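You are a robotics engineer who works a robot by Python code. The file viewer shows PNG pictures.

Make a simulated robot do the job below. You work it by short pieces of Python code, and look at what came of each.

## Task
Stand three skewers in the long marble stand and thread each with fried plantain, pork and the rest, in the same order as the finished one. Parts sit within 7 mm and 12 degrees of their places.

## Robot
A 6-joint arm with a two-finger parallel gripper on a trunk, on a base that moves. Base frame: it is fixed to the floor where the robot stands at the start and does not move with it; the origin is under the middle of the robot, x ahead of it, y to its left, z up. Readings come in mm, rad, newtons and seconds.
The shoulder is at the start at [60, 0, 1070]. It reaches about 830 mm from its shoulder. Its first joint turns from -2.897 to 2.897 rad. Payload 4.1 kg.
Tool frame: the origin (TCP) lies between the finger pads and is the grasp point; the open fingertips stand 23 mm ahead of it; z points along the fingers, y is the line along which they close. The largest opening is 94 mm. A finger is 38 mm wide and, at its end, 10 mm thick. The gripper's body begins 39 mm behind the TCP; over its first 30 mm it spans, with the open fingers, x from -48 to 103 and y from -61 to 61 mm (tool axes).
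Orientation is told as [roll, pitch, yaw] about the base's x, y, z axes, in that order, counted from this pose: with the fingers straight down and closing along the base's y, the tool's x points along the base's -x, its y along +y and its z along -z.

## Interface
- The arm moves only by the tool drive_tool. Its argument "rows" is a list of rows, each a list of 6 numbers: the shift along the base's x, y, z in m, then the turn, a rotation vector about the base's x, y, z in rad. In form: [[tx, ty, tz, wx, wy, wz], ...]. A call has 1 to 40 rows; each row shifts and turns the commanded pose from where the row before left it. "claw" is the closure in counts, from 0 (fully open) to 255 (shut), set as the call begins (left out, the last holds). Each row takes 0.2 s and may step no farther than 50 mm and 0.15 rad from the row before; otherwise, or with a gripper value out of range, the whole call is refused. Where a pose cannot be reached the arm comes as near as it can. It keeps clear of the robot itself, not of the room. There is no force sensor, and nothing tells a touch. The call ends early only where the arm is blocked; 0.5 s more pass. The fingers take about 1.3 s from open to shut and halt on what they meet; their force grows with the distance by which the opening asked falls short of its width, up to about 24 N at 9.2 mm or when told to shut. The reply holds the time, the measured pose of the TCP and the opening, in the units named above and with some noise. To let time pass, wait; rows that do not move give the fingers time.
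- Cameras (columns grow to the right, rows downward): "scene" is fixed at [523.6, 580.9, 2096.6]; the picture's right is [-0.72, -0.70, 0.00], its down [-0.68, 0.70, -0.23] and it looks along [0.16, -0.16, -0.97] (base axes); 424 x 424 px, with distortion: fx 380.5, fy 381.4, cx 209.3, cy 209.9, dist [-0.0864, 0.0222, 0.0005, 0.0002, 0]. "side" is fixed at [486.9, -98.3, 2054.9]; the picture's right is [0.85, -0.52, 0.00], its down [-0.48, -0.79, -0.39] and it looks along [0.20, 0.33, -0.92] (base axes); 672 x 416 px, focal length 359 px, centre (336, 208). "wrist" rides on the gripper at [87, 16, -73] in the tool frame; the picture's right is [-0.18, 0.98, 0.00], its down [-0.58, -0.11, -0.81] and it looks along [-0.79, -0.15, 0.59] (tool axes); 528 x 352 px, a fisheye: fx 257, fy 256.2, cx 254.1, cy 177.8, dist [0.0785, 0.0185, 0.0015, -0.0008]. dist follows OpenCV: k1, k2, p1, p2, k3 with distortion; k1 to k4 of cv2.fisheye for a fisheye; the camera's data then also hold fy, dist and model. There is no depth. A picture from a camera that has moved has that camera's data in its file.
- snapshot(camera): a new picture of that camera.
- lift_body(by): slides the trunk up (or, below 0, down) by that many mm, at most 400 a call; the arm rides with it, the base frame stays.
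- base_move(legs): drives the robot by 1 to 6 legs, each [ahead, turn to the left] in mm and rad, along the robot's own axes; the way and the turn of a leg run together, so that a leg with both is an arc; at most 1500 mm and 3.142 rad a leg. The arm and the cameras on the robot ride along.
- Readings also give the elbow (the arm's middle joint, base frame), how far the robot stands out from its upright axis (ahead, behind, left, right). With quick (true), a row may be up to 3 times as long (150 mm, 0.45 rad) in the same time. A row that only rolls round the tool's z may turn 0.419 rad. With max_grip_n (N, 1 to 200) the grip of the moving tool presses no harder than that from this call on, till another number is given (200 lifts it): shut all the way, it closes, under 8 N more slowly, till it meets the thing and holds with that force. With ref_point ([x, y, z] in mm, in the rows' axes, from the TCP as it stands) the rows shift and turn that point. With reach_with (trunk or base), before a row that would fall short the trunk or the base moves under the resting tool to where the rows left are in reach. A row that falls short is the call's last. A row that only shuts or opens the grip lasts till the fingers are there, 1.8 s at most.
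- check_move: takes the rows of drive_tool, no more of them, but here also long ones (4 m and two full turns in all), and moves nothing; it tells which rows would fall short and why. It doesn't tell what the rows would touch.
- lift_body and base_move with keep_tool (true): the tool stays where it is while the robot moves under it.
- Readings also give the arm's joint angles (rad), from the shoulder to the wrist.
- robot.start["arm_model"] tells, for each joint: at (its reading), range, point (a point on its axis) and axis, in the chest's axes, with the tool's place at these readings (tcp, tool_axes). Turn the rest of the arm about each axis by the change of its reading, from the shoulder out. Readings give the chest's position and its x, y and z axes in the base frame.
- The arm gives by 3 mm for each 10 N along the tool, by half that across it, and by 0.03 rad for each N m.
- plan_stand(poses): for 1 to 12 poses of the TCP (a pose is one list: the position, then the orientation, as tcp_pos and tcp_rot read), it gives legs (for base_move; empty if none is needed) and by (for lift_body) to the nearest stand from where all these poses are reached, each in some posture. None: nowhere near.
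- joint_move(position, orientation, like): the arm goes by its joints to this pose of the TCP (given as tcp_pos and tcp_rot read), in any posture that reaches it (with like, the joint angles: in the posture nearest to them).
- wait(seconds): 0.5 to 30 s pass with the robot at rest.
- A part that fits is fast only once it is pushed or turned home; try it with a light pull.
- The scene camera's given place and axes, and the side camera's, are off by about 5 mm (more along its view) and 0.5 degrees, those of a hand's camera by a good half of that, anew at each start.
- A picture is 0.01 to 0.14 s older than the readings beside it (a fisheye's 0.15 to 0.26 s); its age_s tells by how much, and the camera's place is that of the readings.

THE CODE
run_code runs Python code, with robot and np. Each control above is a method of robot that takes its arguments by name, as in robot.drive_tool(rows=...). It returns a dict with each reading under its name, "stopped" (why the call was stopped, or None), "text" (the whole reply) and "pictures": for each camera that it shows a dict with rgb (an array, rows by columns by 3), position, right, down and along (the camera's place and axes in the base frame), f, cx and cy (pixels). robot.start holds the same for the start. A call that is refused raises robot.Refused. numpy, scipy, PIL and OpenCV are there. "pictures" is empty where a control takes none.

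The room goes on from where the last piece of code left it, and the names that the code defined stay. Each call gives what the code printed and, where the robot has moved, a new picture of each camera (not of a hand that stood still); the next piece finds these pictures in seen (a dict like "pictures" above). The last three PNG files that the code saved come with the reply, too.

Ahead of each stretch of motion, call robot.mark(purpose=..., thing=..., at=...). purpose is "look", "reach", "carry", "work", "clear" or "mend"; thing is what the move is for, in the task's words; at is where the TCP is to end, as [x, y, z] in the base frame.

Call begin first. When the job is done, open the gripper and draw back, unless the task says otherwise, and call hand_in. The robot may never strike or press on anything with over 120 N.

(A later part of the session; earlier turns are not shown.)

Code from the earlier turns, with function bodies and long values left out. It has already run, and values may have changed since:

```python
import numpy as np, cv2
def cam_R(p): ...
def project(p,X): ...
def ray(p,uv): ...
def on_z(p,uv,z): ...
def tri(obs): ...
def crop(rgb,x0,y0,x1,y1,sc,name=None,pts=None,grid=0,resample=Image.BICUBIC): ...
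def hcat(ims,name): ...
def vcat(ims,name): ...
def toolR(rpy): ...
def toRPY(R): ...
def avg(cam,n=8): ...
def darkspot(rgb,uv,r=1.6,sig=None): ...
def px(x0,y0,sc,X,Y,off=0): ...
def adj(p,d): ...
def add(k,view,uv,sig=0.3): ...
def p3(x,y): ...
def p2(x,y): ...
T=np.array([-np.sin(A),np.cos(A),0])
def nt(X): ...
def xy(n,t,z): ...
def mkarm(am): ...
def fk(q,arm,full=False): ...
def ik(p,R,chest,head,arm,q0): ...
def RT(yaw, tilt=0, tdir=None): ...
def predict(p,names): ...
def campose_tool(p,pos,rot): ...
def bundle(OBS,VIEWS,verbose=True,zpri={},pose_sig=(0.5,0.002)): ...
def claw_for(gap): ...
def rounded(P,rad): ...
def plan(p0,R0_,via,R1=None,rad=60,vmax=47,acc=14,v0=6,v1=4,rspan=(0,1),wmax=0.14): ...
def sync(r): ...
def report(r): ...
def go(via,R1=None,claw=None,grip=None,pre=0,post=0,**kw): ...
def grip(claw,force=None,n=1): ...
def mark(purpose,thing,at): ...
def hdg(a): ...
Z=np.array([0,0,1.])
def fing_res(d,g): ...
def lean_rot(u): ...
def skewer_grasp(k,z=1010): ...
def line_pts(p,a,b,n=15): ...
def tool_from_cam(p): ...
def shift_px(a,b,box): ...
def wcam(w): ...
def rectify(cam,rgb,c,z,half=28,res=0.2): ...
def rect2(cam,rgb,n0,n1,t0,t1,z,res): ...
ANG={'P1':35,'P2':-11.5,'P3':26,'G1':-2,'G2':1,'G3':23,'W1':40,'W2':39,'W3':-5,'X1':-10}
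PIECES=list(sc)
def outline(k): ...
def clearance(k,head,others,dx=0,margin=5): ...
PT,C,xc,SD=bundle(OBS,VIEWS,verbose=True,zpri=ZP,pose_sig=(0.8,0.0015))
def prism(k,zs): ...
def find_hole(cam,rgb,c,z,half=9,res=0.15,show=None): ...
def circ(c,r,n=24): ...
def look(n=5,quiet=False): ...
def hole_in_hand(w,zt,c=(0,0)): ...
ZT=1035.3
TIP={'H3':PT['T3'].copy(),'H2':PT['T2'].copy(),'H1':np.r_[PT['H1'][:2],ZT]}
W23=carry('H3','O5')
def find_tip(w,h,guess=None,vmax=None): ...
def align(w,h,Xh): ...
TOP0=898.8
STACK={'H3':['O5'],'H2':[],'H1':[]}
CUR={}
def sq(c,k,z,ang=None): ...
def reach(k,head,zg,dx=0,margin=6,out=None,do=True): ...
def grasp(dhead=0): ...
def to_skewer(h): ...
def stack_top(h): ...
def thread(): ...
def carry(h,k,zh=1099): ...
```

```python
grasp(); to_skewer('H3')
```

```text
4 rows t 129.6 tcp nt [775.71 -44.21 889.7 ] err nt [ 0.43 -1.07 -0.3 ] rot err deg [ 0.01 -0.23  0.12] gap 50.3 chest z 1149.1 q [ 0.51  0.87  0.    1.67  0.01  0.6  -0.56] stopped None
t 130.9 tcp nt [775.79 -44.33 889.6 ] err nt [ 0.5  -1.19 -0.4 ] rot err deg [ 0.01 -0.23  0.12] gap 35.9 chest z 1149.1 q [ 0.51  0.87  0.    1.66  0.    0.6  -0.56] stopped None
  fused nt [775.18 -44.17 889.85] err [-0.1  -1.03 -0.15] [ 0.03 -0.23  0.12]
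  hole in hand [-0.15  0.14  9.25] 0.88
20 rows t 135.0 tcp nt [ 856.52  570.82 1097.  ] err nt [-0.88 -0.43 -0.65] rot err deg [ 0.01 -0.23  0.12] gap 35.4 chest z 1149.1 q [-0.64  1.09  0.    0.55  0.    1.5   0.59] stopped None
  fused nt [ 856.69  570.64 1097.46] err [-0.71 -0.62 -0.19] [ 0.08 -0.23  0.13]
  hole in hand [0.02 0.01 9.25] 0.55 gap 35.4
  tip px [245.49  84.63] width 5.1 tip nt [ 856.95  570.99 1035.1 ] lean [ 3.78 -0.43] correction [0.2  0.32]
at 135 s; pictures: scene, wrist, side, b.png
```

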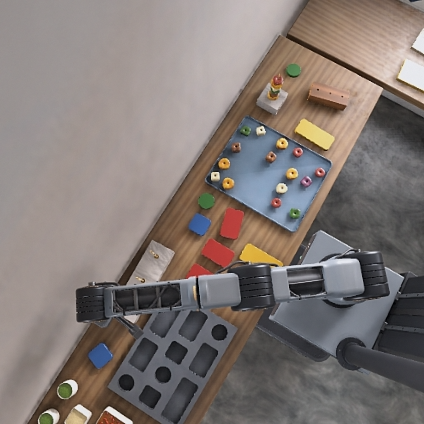

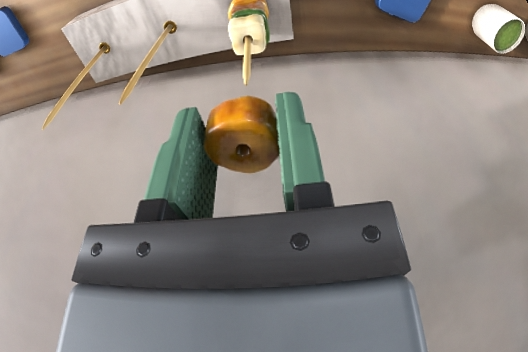

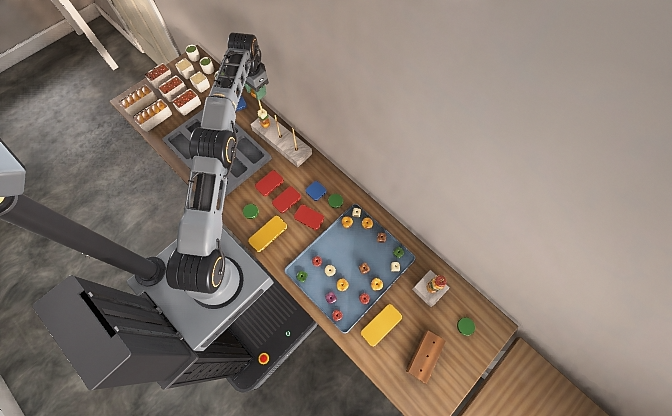

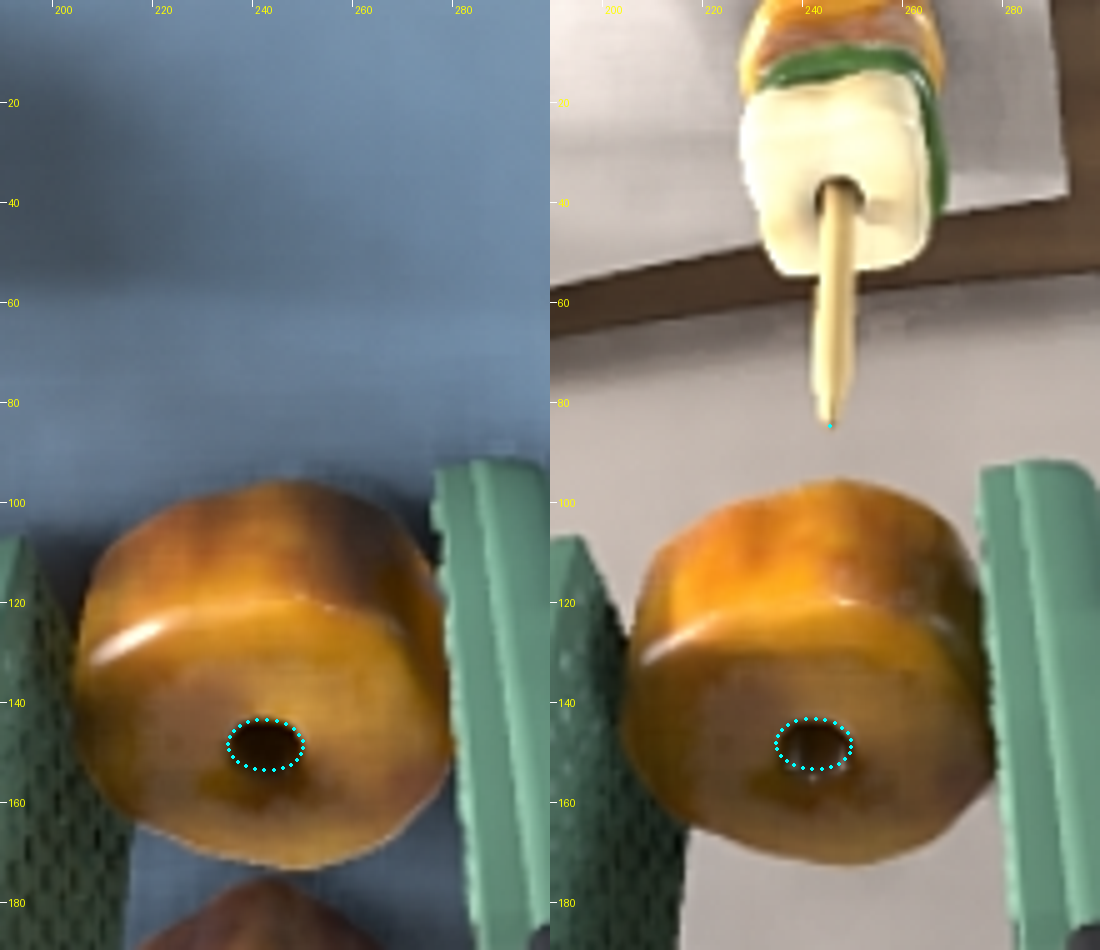

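```python
thread(); reach('R1',-88,889.3,dx=-2,margin=6.5)
```

```text
5 rows t 136.4 tcp nt [ 857.13  570.37 1054.1 ] err nt [-0.47 -1.21 -0.55] rot err deg [ 0.01 -0.23  0.12] gap 35.4 chest z 1149.1 q [-0.64  1.1   0.    0.66  0.    1.38  0.59] stopped None
  entered: hole shift [-0.03  0.03  0.  ] give -0.57
6 rows t 138.0 tcp nt [ 855.25  569.38 1001.  ] err nt [-0.32 -2.43 -0.45] rot err deg [ 0.01 -0.23  0.12] gap 35.4 chest z 1149.1 q [-0.64  1.14  0.    0.74  0.    1.26  0.6 ] stopped None
  fused nt [ 854.91  570.31 1001.5 ] err [-0.66 -1.49  0.06] [ 0.03 -0.23  0.14]
t 139.0 tcp nt [ 855.1   569.62 1000.8 ] err nt [-0.46 -2.19 -0.65] rot err deg [ 0.01 -0.23  0.12] gap 49.2 chest z 1149.1 q [-0.64  1.14  0.    0.74  0.    1.26  0.6 ] stopped None
clearance ((np.float64(4.0), 'O1'), np.float64(7.0)) every row is in reach
23 rows t 143.8 tcp nt [ 642.97 -153.75  921.3 ] err nt [-0.41 -0.91  0.  ] rot err deg [-0.17 -0.01 -0.04] gap 45.5 chest z 1149.1 q [ 0.87  0.72  0.    1.84 -0.    0.58  0.67] stopped None
  fused nt [ 642.62 -153.42  921.56] err [-0.77 -0.59  0.26] [-0.2  -0.   -0.01]
  piece R1 [ 643.3  -153.67  876.7 ] moved [-0.16  1.17] score 1.0
at 144 s; pictures: scene, wrist, side, c.png, a.png
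```

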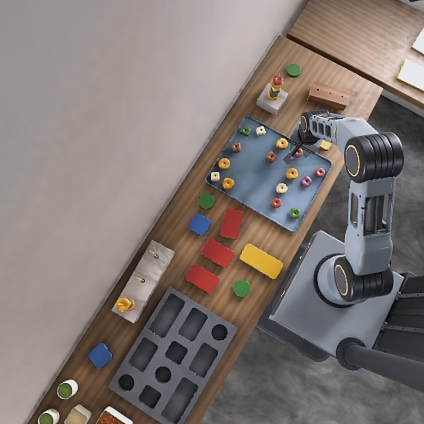

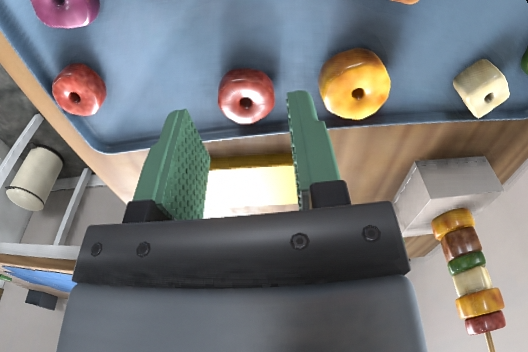

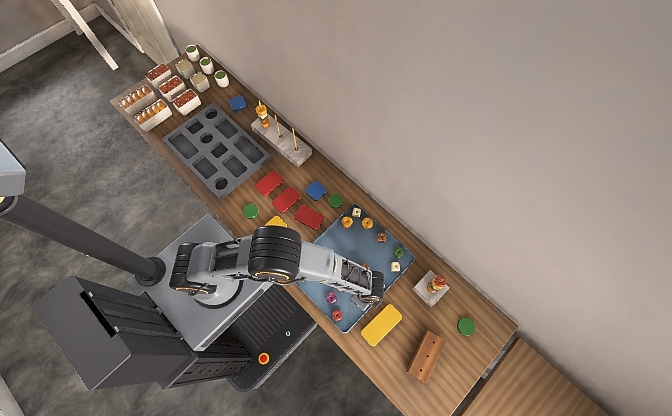

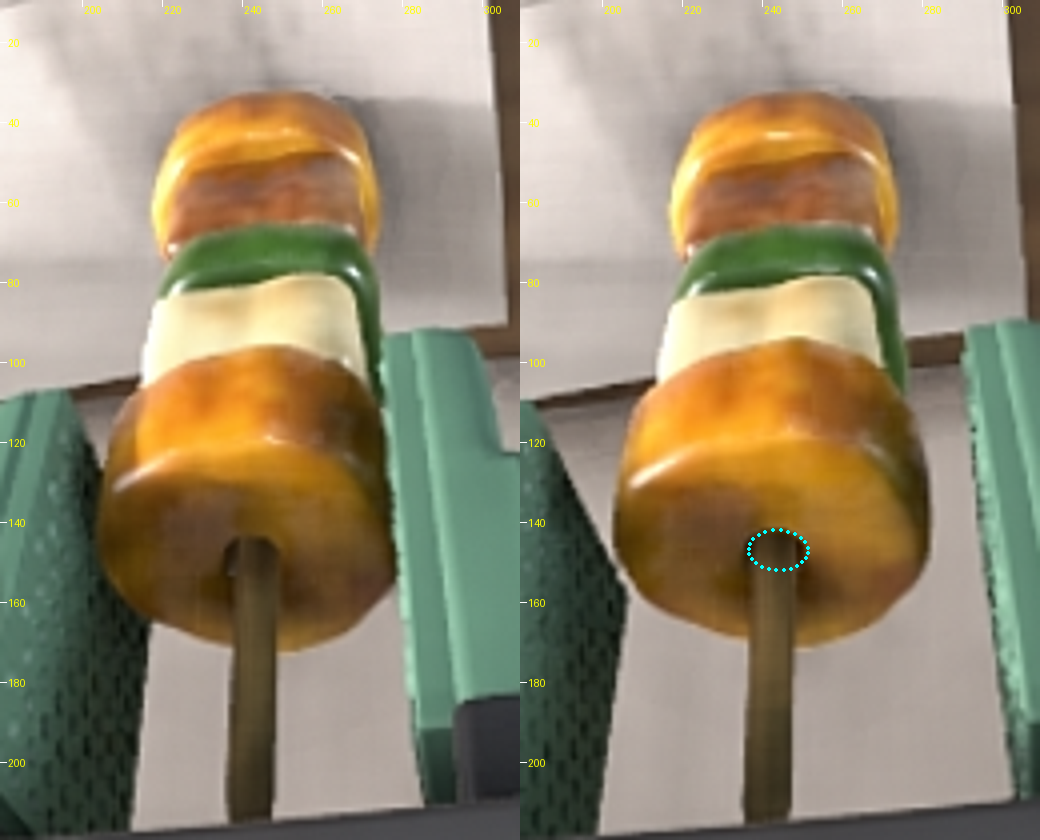

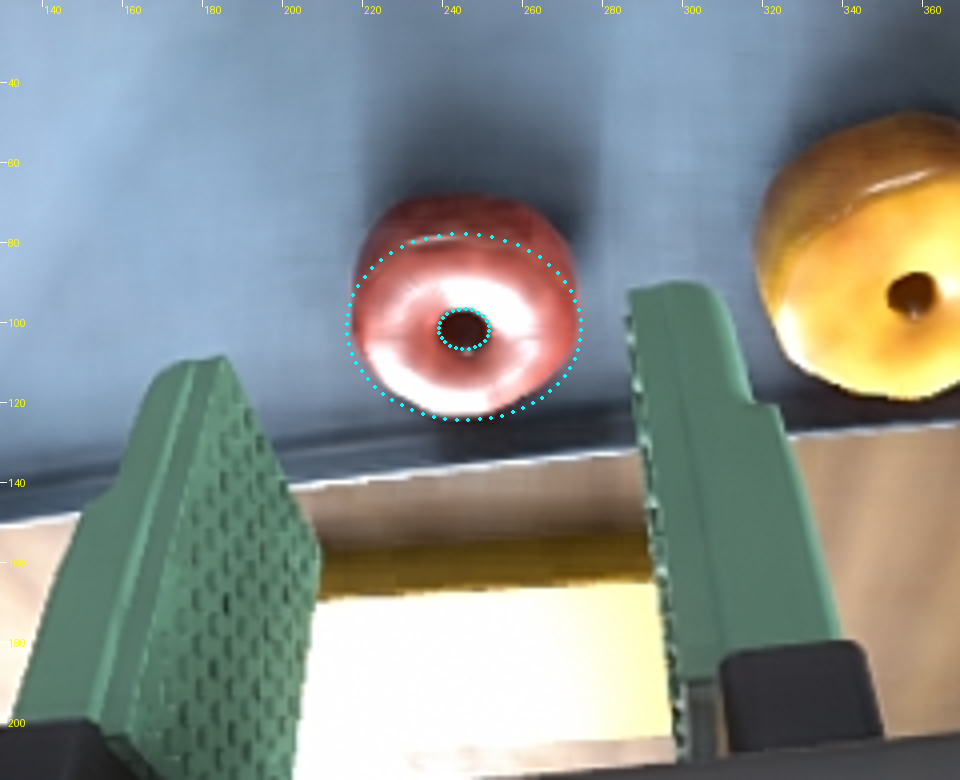

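```python
wM=CUR['w']
c0=PT['Mred'].copy(); zs=TOP0+np.cumsum([0,18,24.3,12,20,18,14.5])
crop(wM['rgb'],385,145,528,352,5,'a.png',grid=20,pts=project(wM['cam'],[np.r_[c0[:2]+15*(wM['fp']-c0)[:2]/np.linalg.norm((wM['fp']-c0)[:2]),z] for z in zs]))
grasp(); to_skewer('H3')
```

```text
4 rows t 144.9 tcp nt [ 644.08 -152.57  889.6 ] err nt [ 0.08 -1.49  0.3 ] rot err deg [-0.06  0.06 -0.04] gap 45.5 chest z 1149.1 q [ 0.87  0.8   0.    1.82 -0.    0.52  0.68] stopped None
t 146.3 tcp nt [ 644.25 -152.72  889.5 ] err nt [ 0.25 -1.64  0.2 ] rot err deg [-0.17  0.05 -0.04] gap 30.7 chest z 1149.1 q [ 0.87  0.8   0.    1.82 -0.    0.52  0.68] stopped None
  fused nt [ 643.75 -152.37  889.37] err [-0.25 -1.29  0.07] [-0.15  0.06 -0.01]
  hole in hand [-1.25 -0.11 12.67] 0.87
23 rows t 151.0 tcp nt [ 857.35  570.42 1094.3 ] err nt [ 1.65 -0.62  1.13] rot err deg [ 0.29 -0.04 -0.23] gap 30.7 chest z 1149.1 q [-0.64  1.08  0.    0.57  0.    1.48  0.6 ] stopped None
  fused nt [ 856.24  570.34 1093.51] err [ 0.54 -0.69  0.34] [ 0.3  -0.09 -0.22]
  hole in hand [-1.   -0.13 12.67] 0.67 gap 30.7
  tip px [244.59  89.55] width 2.1 tip nt [ 857.19  570.33 1035.1 ] lean [ 4.02 -1.09] correction [-0.09 -0.05]
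at 151 s; pictures: scene, wrist, side, a.png, b.png
```

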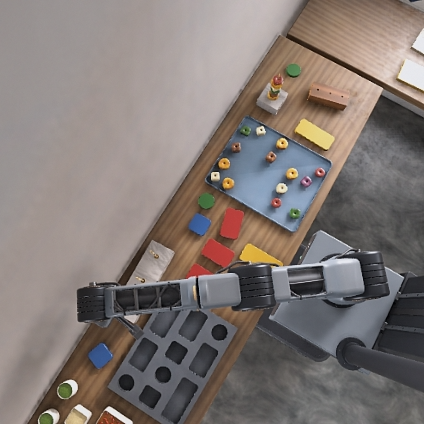

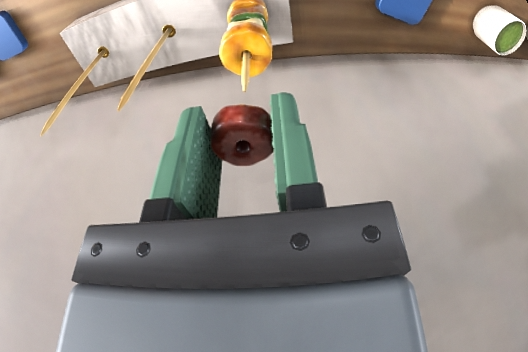

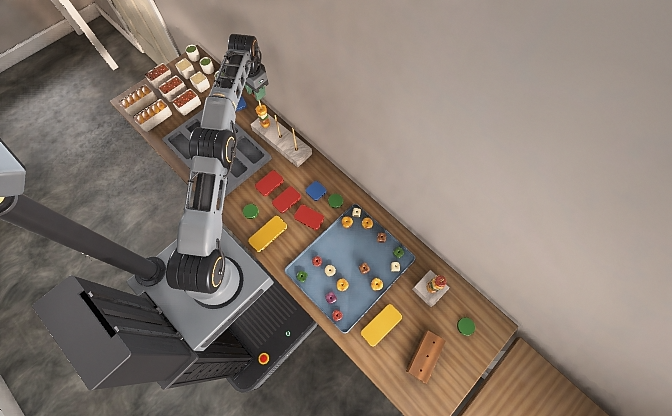

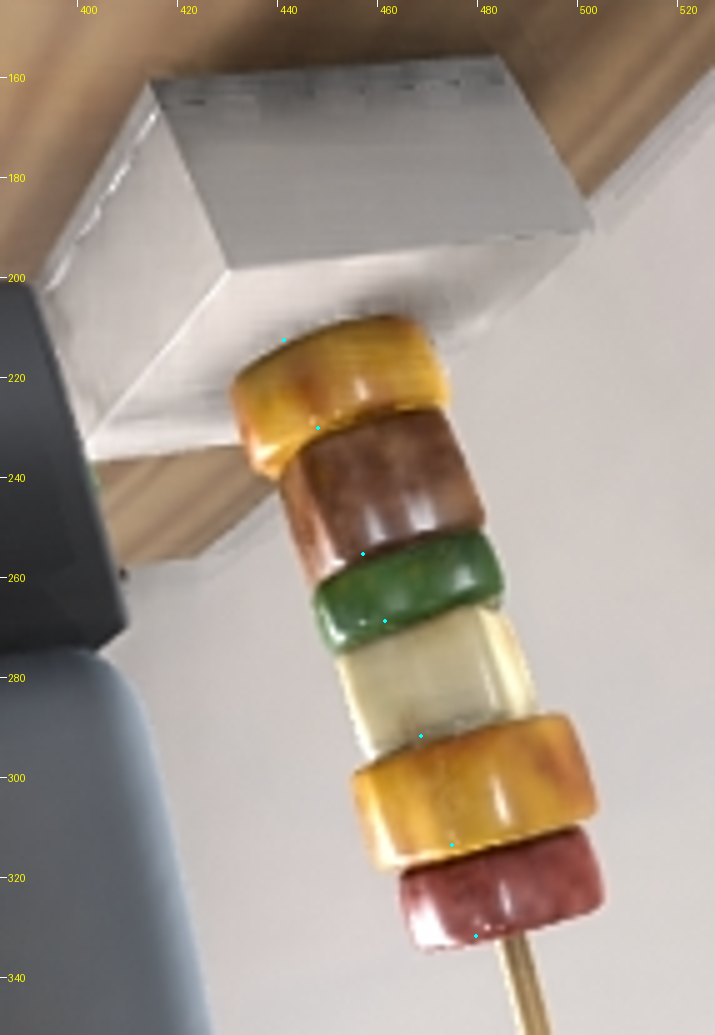

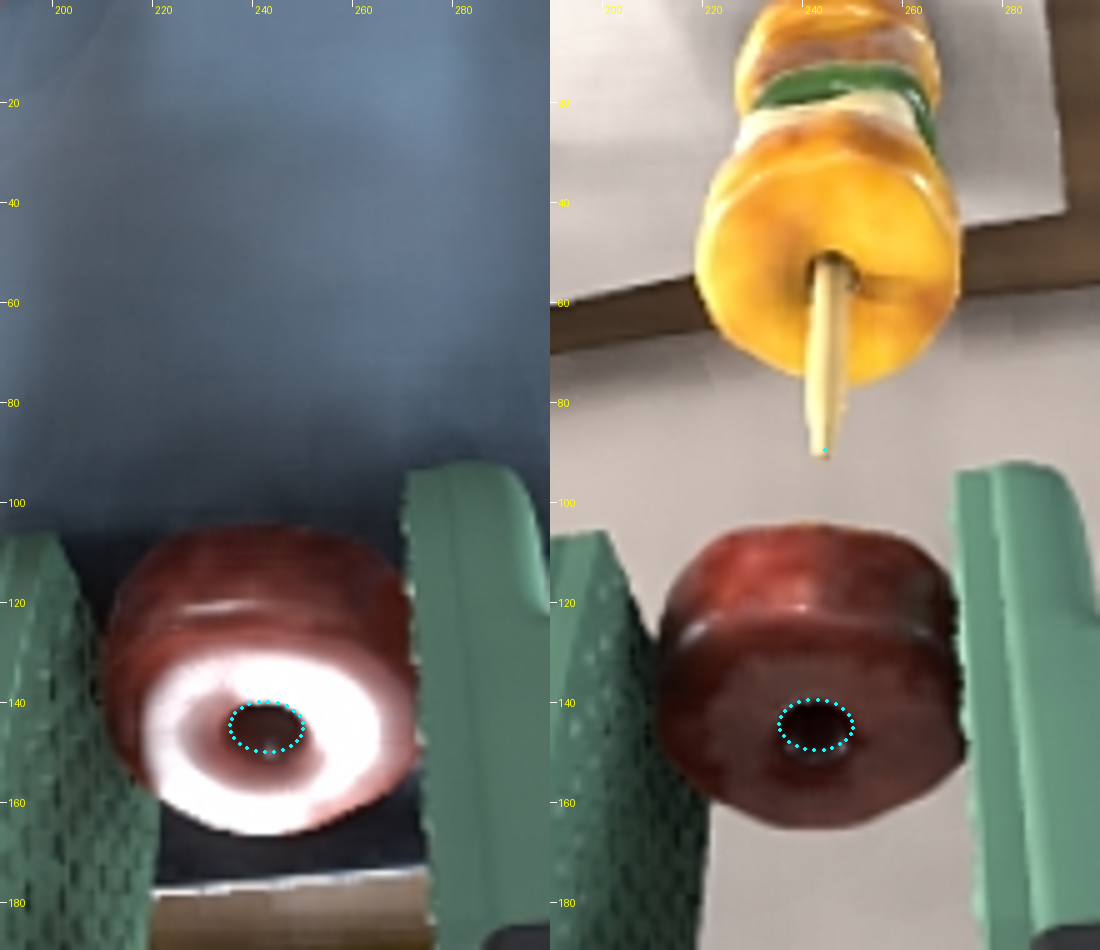

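```python
def find_tip(w,h,guess=None):
    cam=w['cam']; g=TIP[h] if guess is None else guess
    uv=project(cam,g)[0]; ax=uv-project(cam,g-20*Z)[0]; ax/=np.linalg.norm(ax); pe=np.array([ax[1],-ax[0]])
    s=np.arange(-24,16,0.1); t=np.arange(-16,16,0.1)
    P=(uv+s[:,None,None]*ax+t[None,:,None]*pe).astype(np.float32)
    im=cv2.remap(w['rgb'].astype(np.float32),P[...,0],P[...,1],cv2.INTER_CUBIC)
    y=(im[...,0]+im[...,1])/2-im[...,2]
    bg=np.median(y[160:260,np.r_[0:40,-40:0]]); m=(y>bg+16).astype(np.uint8)
    n,lab=cv2.connectedComponents(m); ids=lab[100,60:-60]; ids=ids[ids>0]; i=np.bincount(ids).argmax(); mm=lab==i
    e=np.where(mm.any(1))[0].max()
    cen=[np.where(mm[j])[0].mean() for j in range(e-60,e-10) if mm[j].any()]; wd=mm[e-25].sum()*0.1
    tip=uv+(s[e]-0.8)*ax+(t[0]+0.1*np.mean(cen))*pe
    return tip,wd,s[e]
print(find_tip(W23,'H3'))
X,d,uv,wd=align(CUR['wh'],'H3',CUR['Xh2']); CUR.update(tip=X,d=d); assert np.linalg.norm(uv-[244,90.7])<1
u_,w_,_=find_tip(CUR['wh'],'H2'); TIP['H2']=on_z(CUR['wh']['cam'],[u_],ZT-0.2)[0]; print(nt(TIP['H2']))
thread(); reach('O4',-5,890,margin=5.5)
```

```text
(array([246.16,  84.43]), np.float64(4.800000000000001), np.float64(1.400000000000361))
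  tip px [244.12  91.23] width 5.0 tip nt [ 858.36  569.86 1035.1 ] lean [ 5.2  -1.56] correction [ 1.08 -0.52]
[ 857.09  483.24 1035.1 ]
5 rows t 152.3 tcp nt [ 857.42  570.71 1056.1 ] err nt [0.64 0.2  1.93] rot err deg [ 0.29 -0.04 -0.23] gap 30.7 chest z 1149.1 q [-0.64  1.1   0.    0.66  0.    1.38  0.6 ] stopped None
  entered: hole shift [ 0.05 -0.06  0.  ] give 0.64
4 rows t 153.6 tcp nt [ 854.15  570.36 1017.4 ] err nt [-0.51 -0.78 -1.57] rot err deg [ 0.29 -0.04 -0.23] gap 30.7 chest z 1149.1 q [-0.64  1.12  0.    0.74  0.    1.28  0.6 ] stopped None
  fused nt [ 854.29  570.55 1018.24] err [-0.37 -0.59 -0.73] [ 0.27 -0.05 -0.19]
t 154.5 tcp nt [ 854.22  570.65 1017.6 ] err nt [-0.44 -0.49 -1.37] rot err deg [ 0.29 -0.04 -0.23] gap 43.8 chest z 1149.1 q [-0.64  1.12  0.    0.73  0.    1.29  0.6 ] stopped None
clearance ((np.float64(8.2), 'X2'), np.float64(69.7)) every row is in reach
22 rows t 159.0 tcp nt [623.24 -74.45 922.5 ] err nt [-1.01 -1.43  0.5 ] rot err deg [ 0.1  -0.18  0.21] gap 49.7 chest z 1149.1 q [ 0.78  0.59  0.    2.12  0.    0.44 -0.69] stopped None
  fused nt [623.93 -74.09 922.04] err [-0.32 -1.07  0.04] [ 0.07 -0.17  0.24]
  piece O4 [624.12 -71.56 880.6 ] moved [-0.13  1.46] score 0.89
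at 159 s; pictures: scene, wrist, side, c.png, a.png
```

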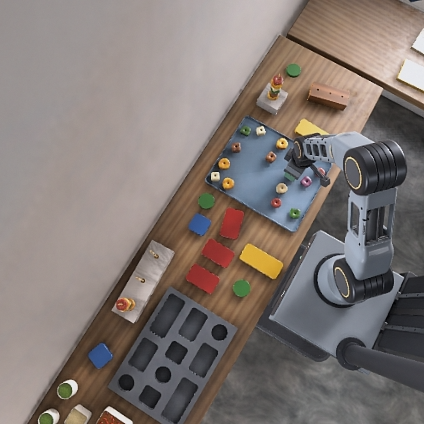

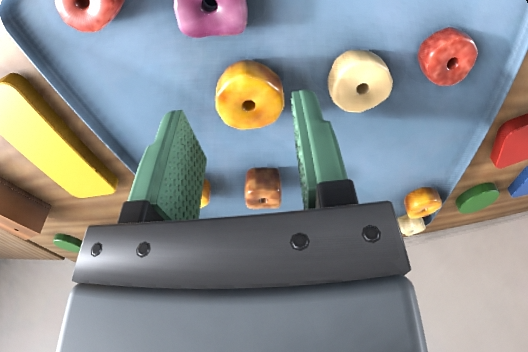

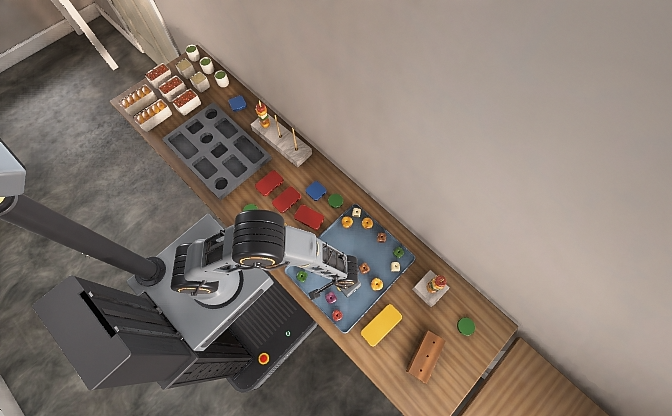

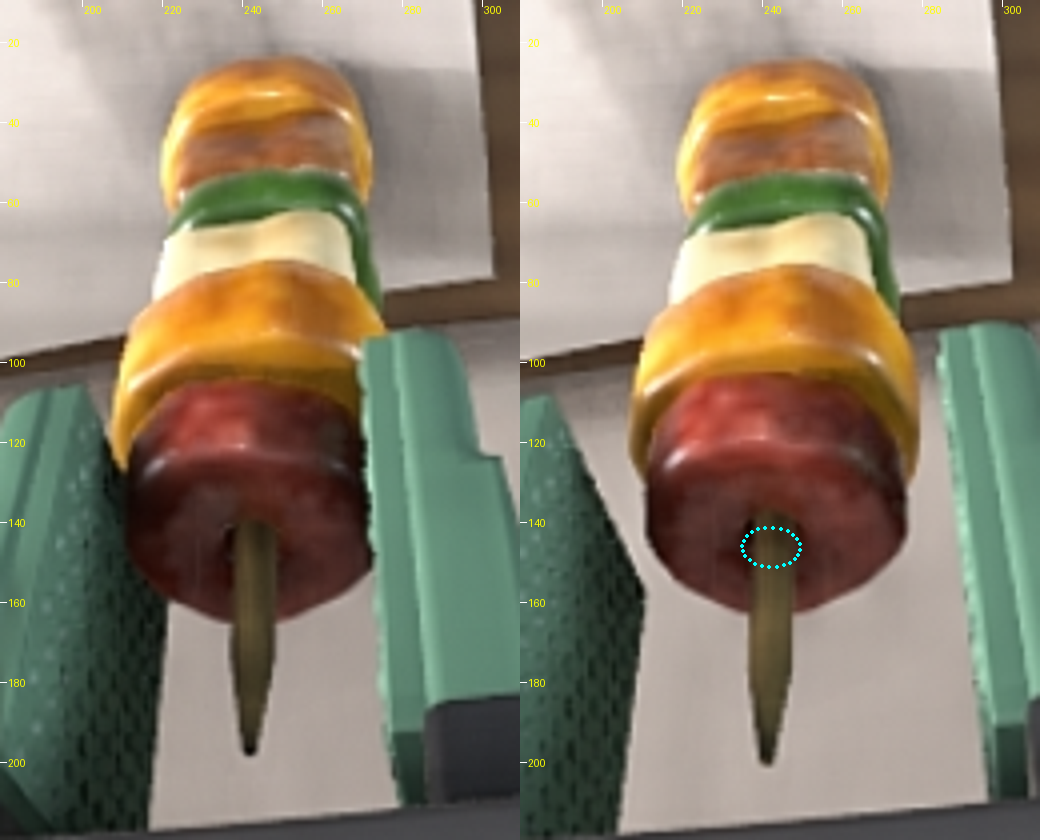

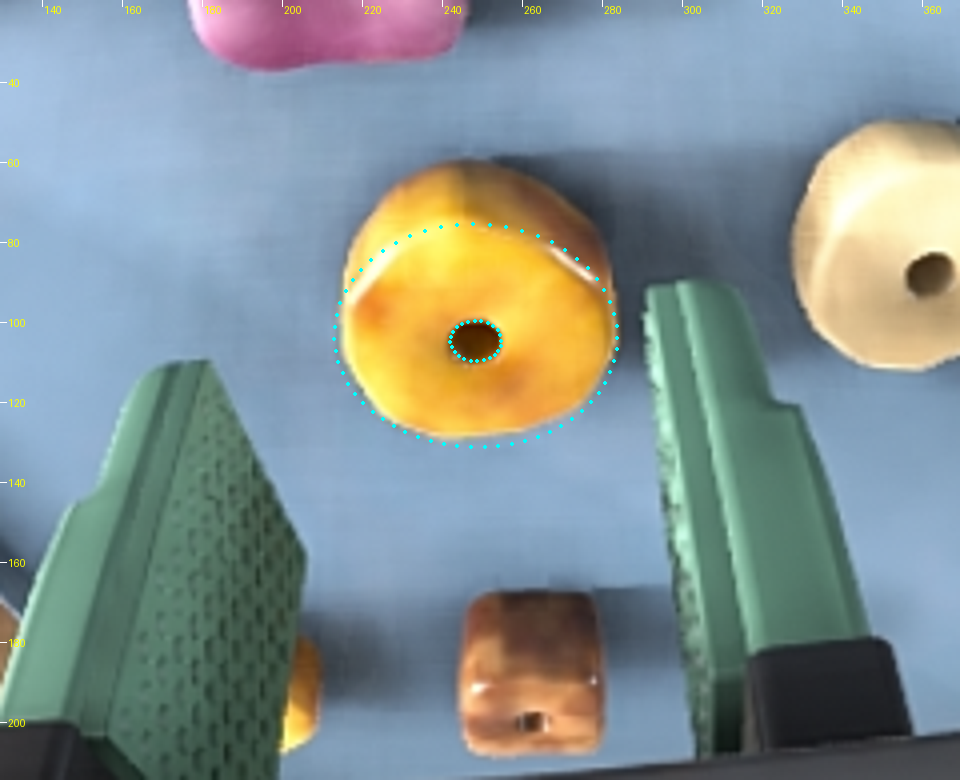

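```python
for k in PIECES:
    if k not in sum(STACK.values(),[]): PT[k]=PT[k]+1.3*T
grasp(); to_skewer('H2')
```

```text
4 rows t 160.2 tcp nt [624.87 -71.96 890.7 ] err nt [ 0.42 -1.47  0.7 ] rot err deg [ 0.1  -0.18  0.21] gap 49.7 chest z 1149.1 q [ 0.77  0.68  0.    2.1   0.    0.36 -0.69] stopped None
t 161.7 tcp nt [624.87 -71.96 890.6 ] err nt [ 0.42 -1.47  0.6 ] rot err deg [ 0.1  -0.18  0.21] gap 35.2 chest z 1149.1 q [ 0.77  0.68  0.    2.1   0.01  0.36 -0.69] stopped None
  fused nt [624.95 -71.34 890.39] err [ 0.5  -0.85  0.39] [ 0.11 -0.16  0.31]
  hole in hand [-1.17 -0.57  9.79] 0.53
20 rows t 166.0 tcp nt [ 853.91  484.13 1096.5 ] err nt [-1.99  0.38 -1.69] rot err deg [-0.07  0.17 -0.11] gap 34.7 chest z 1149.1 q [-0.52  0.81  0.    1.06  0.    1.27  0.48] stopped None
  fused nt [ 854.98  483.5  1096.99] err [-0.92 -0.26 -1.2 ] [-0.12  0.07 -0.05]
  hole in hand [-1.03 -0.78  9.79] 0.41 gap 34.7
  tip px [248.97  86.76] width 5.0 tip nt [ 856.42  485.55 1035.1 ] lean [-1.04 -0.96] correction [0.4  2.82]
at 166 s; pictures: scene, wrist, side, b.png
```

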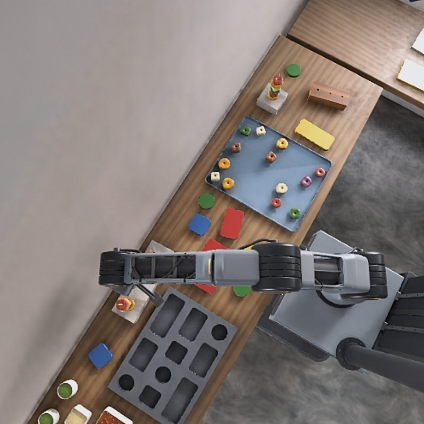

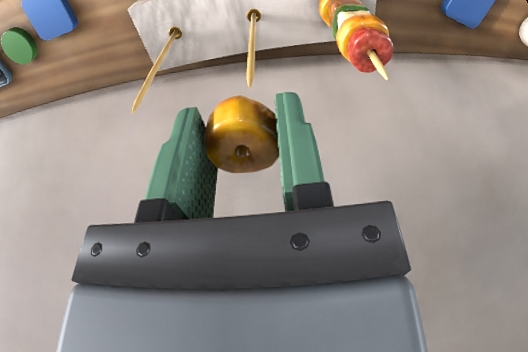

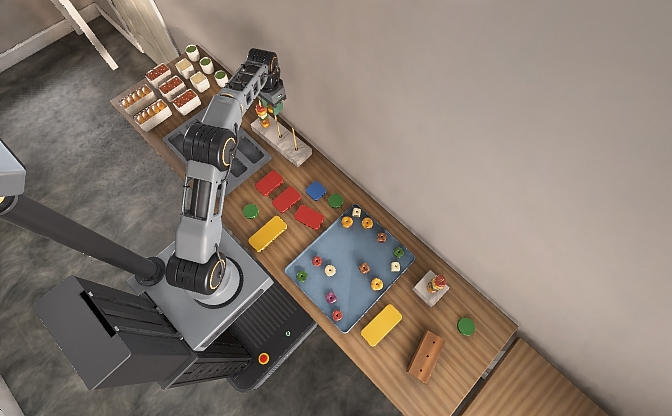

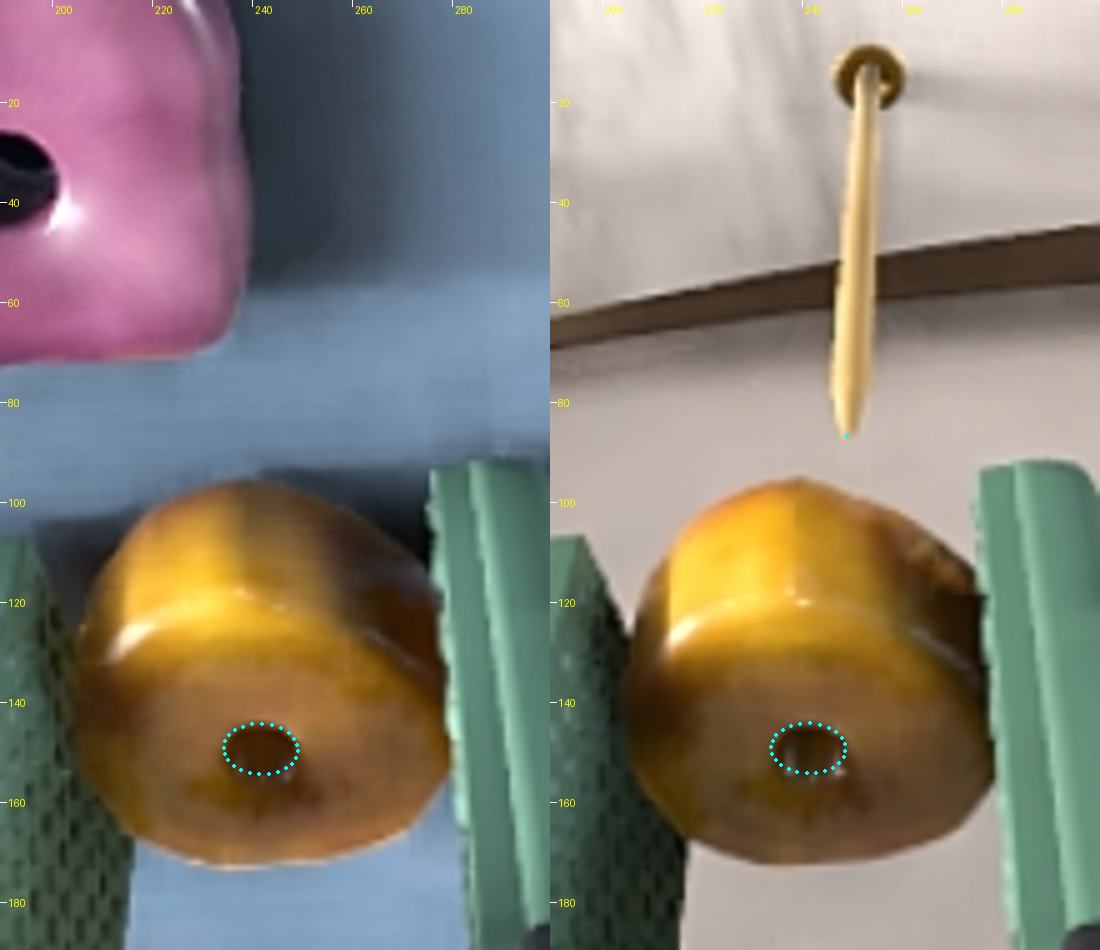

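```python
thread(); ANG['P2']=-13; reach('P2',-13,895)
```

```text
5 rows t 167.3 tcp nt [ 855.16  485.89 1054.3 ] err nt [-1.14 -0.69 -0.89] rot err deg [-0.07  0.17 -0.11] gap 34.7 chest z 1149.1 q [-0.52  0.86  0.    1.1  -0.    1.18  0.48] stopped None
  entered: hole shift [-0.01  0.05  0.  ] give -0.88
6 rows t 168.9 tcp nt [856.   486.41 999.4 ] err nt [-0.87 -0.7  -1.4 ] rot err deg [ 0.08 -0.4  -0.11] gap 34.7 chest z 1149.1 q [-0.52  0.93  0.    1.14 -0.    1.07  0.48] stopped None
  fused nt [ 856.33  487.12 1000.12] err [-0.54  0.02 -0.68] [ 0.1  -0.39 -0.06]
t 169.9 tcp nt [855.69 485.97 999.1 ] err nt [-1.18 -1.14 -1.7 ] rot err deg [ 0.08 -0.4  -0.11] gap 49.0 chest z 1149.1 q [-0.52  0.93  0.    1.14 -0.    1.06  0.48] stopped None
clearance ((np.float64(11.0), 'O1'), np.float64(60.6)) every row is in reach
20 rows t 174.0 tcp nt [713.5  -86.14 926.5 ] err nt [-0.11 -1.21 -0.5 ] rot err deg [-0.01 -0.06  0.07] gap 40.3 chest z 1149.1 q [ 0.66  0.72  0.    1.82  0.    0.6  -0.42] stopped None
  fused nt [713.44 -85.78 926.96] err [-0.18 -0.84 -0.04] [-0.03 -0.01  0.04]
  piece P2 [715.33 -85.35 886.5 ] moved [ 1.71 -0.42] score 0.97
at 174 s; pictures: scene, wrist, side, c.png, a.png
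```

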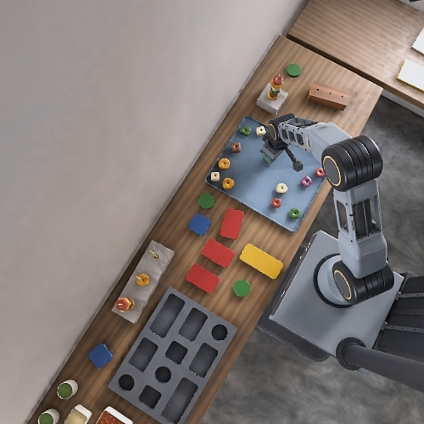

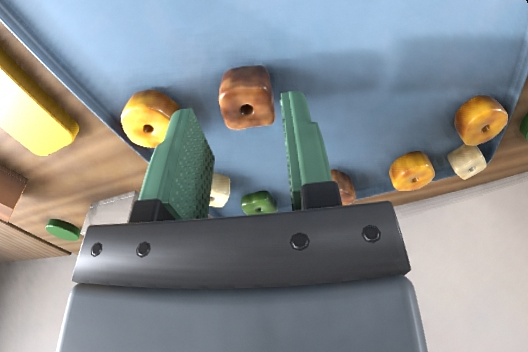

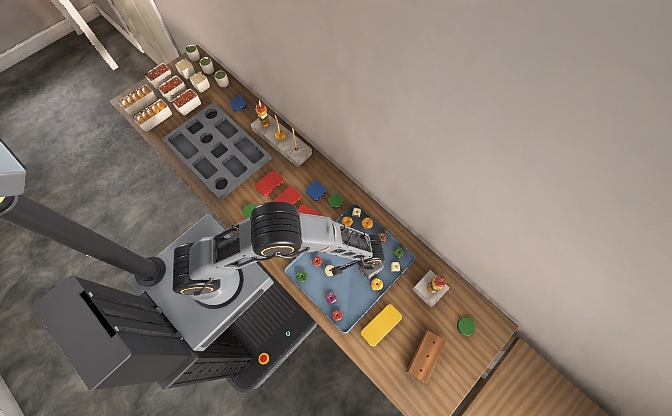

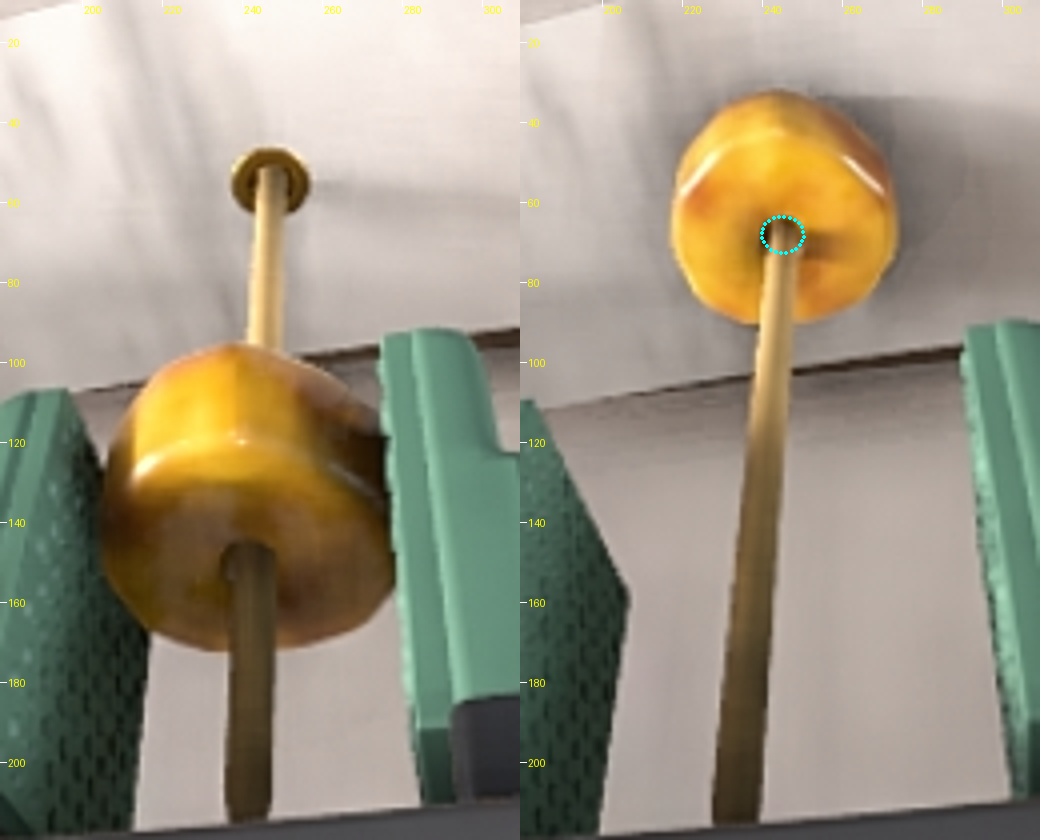

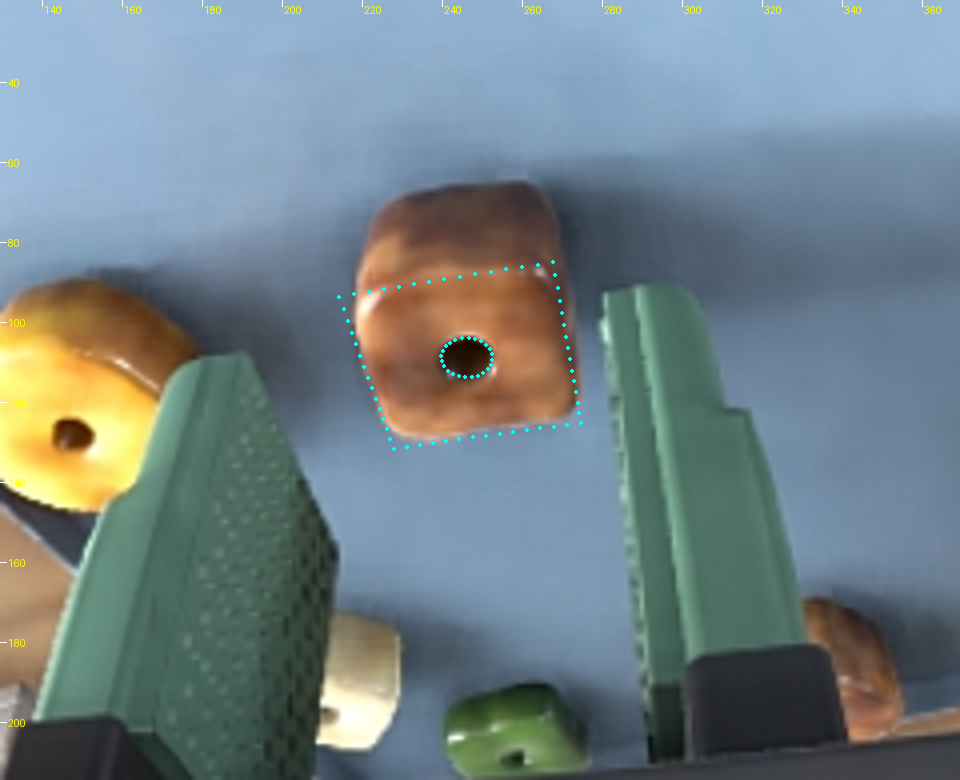

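```python
grasp(); to_skewer('H2')
```

```text
4 rows t 175.1 tcp nt [716.67 -84.95 895.3 ] err nt [ 1.16 -0.44  0.3 ] rot err deg [-0.01 -0.06  0.07] gap 40.3 chest z 1149.1 q [ 0.65  0.8   0.    1.79  0.    0.55 -0.42] stopped None
t 176.7 tcp nt [716.77 -84.97 895.3 ] err nt [ 1.26 -0.46  0.3 ] rot err deg [-0.01 -0.06  0.07] gap 27.3 chest z 1149.1 q [ 0.65  0.8   0.    1.79 -0.    0.55 -0.42] stopped None
  fused nt [715.81 -85.03 894.97] err [ 0.29 -0.52 -0.03] [ 0.   -0.03  0.07]
  hole in hand [ 2.05 -0.09  8.47] 0.63
19 rows t 180.7 tcp nt [ 857.91  484.92 1099.4 ] err nt [-0.56 -0.82  0.63] rot err deg [ 0.07 -0.28  0.12] gap 27.2 chest z 1149.1 q [-0.52  0.81  0.    1.05  0.    1.27  0.48] stopped None
  fused nt [ 857.56  484.89 1098.71] err [-0.91 -0.86 -0.06] [ 0.11 -0.27  0.22]
  hole in hand [ 2.2  -0.19  8.47] 0.46 gap 27.2
  tip px [241.8   84.55] width 5.2 tip nt [ 858.3  482.9 1035.1] lean [ 0.84 -3.61] correction [ 2.84 -1.71]
at 181 s; pictures: scene, wrist, side, b.png
```

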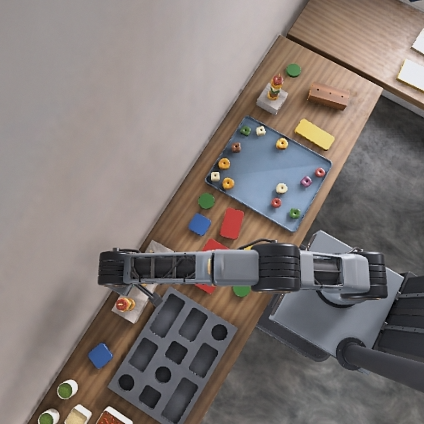

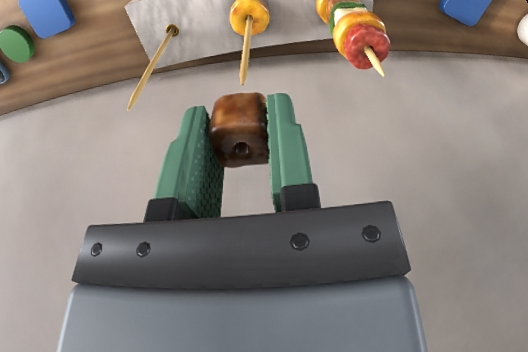

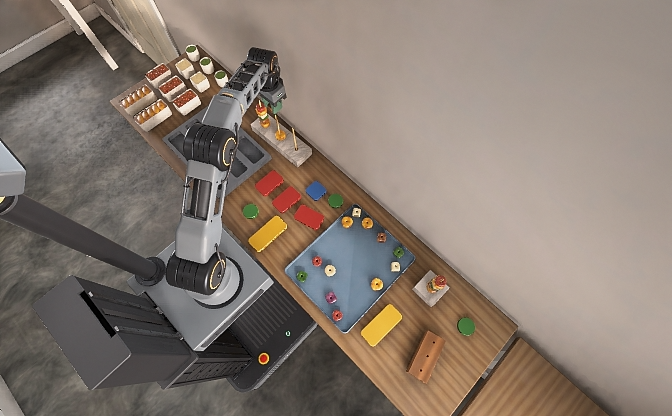

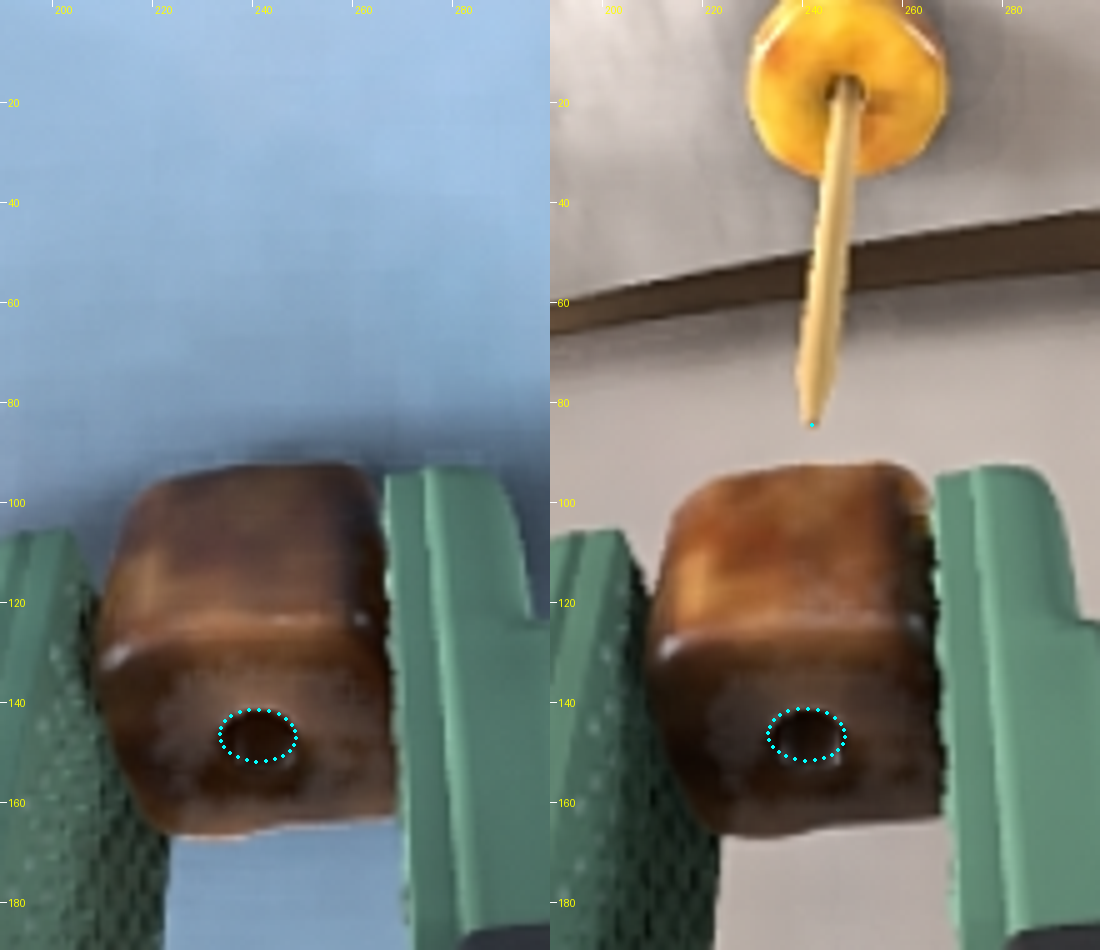

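```python
thread(); reach('G1',-2,889,dx=-2,margin=5.5)
```

```text
5 rows t 181.9 tcp nt [ 861.25  482.99 1059.7 ] err nt [-0.05 -1.05 -0.07] rot err deg [ 0.07 -0.28  0.12] gap 27.2 chest z 1149.1 q [-0.52  0.86  0.    1.08  0.    1.19  0.47] stopped None
  entered: hole shift [ 0.02 -0.1   0.  ] give -0.26
6 rows t 183.4 tcp nt [859.93 483.51 999.4 ] err nt [-0.88 -2.63 -1.4 ] rot err deg [ 0.07 -0.28  0.12] gap 27.2 chest z 1149.1 q [-0.52  0.94  0.    1.12  0.    1.08  0.47] stopped None
  fused nt [ 860.37  484.81 1000.26] err [-0.44 -1.33 -0.54] [ 0.09 -0.24  0.18]
t 184.4 tcp nt [859.88 483.73 999.5 ] err nt [-0.93 -2.41 -1.3 ] rot err deg [ 0.07 -0.28  0.12] gap 39.4 chest z 1149.1 q [-0.52  0.94  0.    1.12  0.    1.08  0.47] stopped None
clearance ((np.float64(5.3), 'W1'), np.float64(3.6)) every row is in reach
21 rows t 188.8 tcp nt [ 837.55 -131.04  920.5 ] err nt [ 0.26 -0.81 -0.5 ] rot err deg [-0.12 -0.17  0.07] gap 41.3 chest z 1149.1 q [ 0.59  1.06  0.    1.16  0.    0.92 -0.55] stopped None
  fused nt [ 837.45 -131.28  920.47] err [ 0.16 -1.04 -0.53] [-0.11 -0.14  0.06]
  piece G1 [ 840.02 -129.68  874.1 ] moved [0.73 0.62] score 0.98
at 189 s; pictures: scene, wrist, side, c.png, a.png
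```

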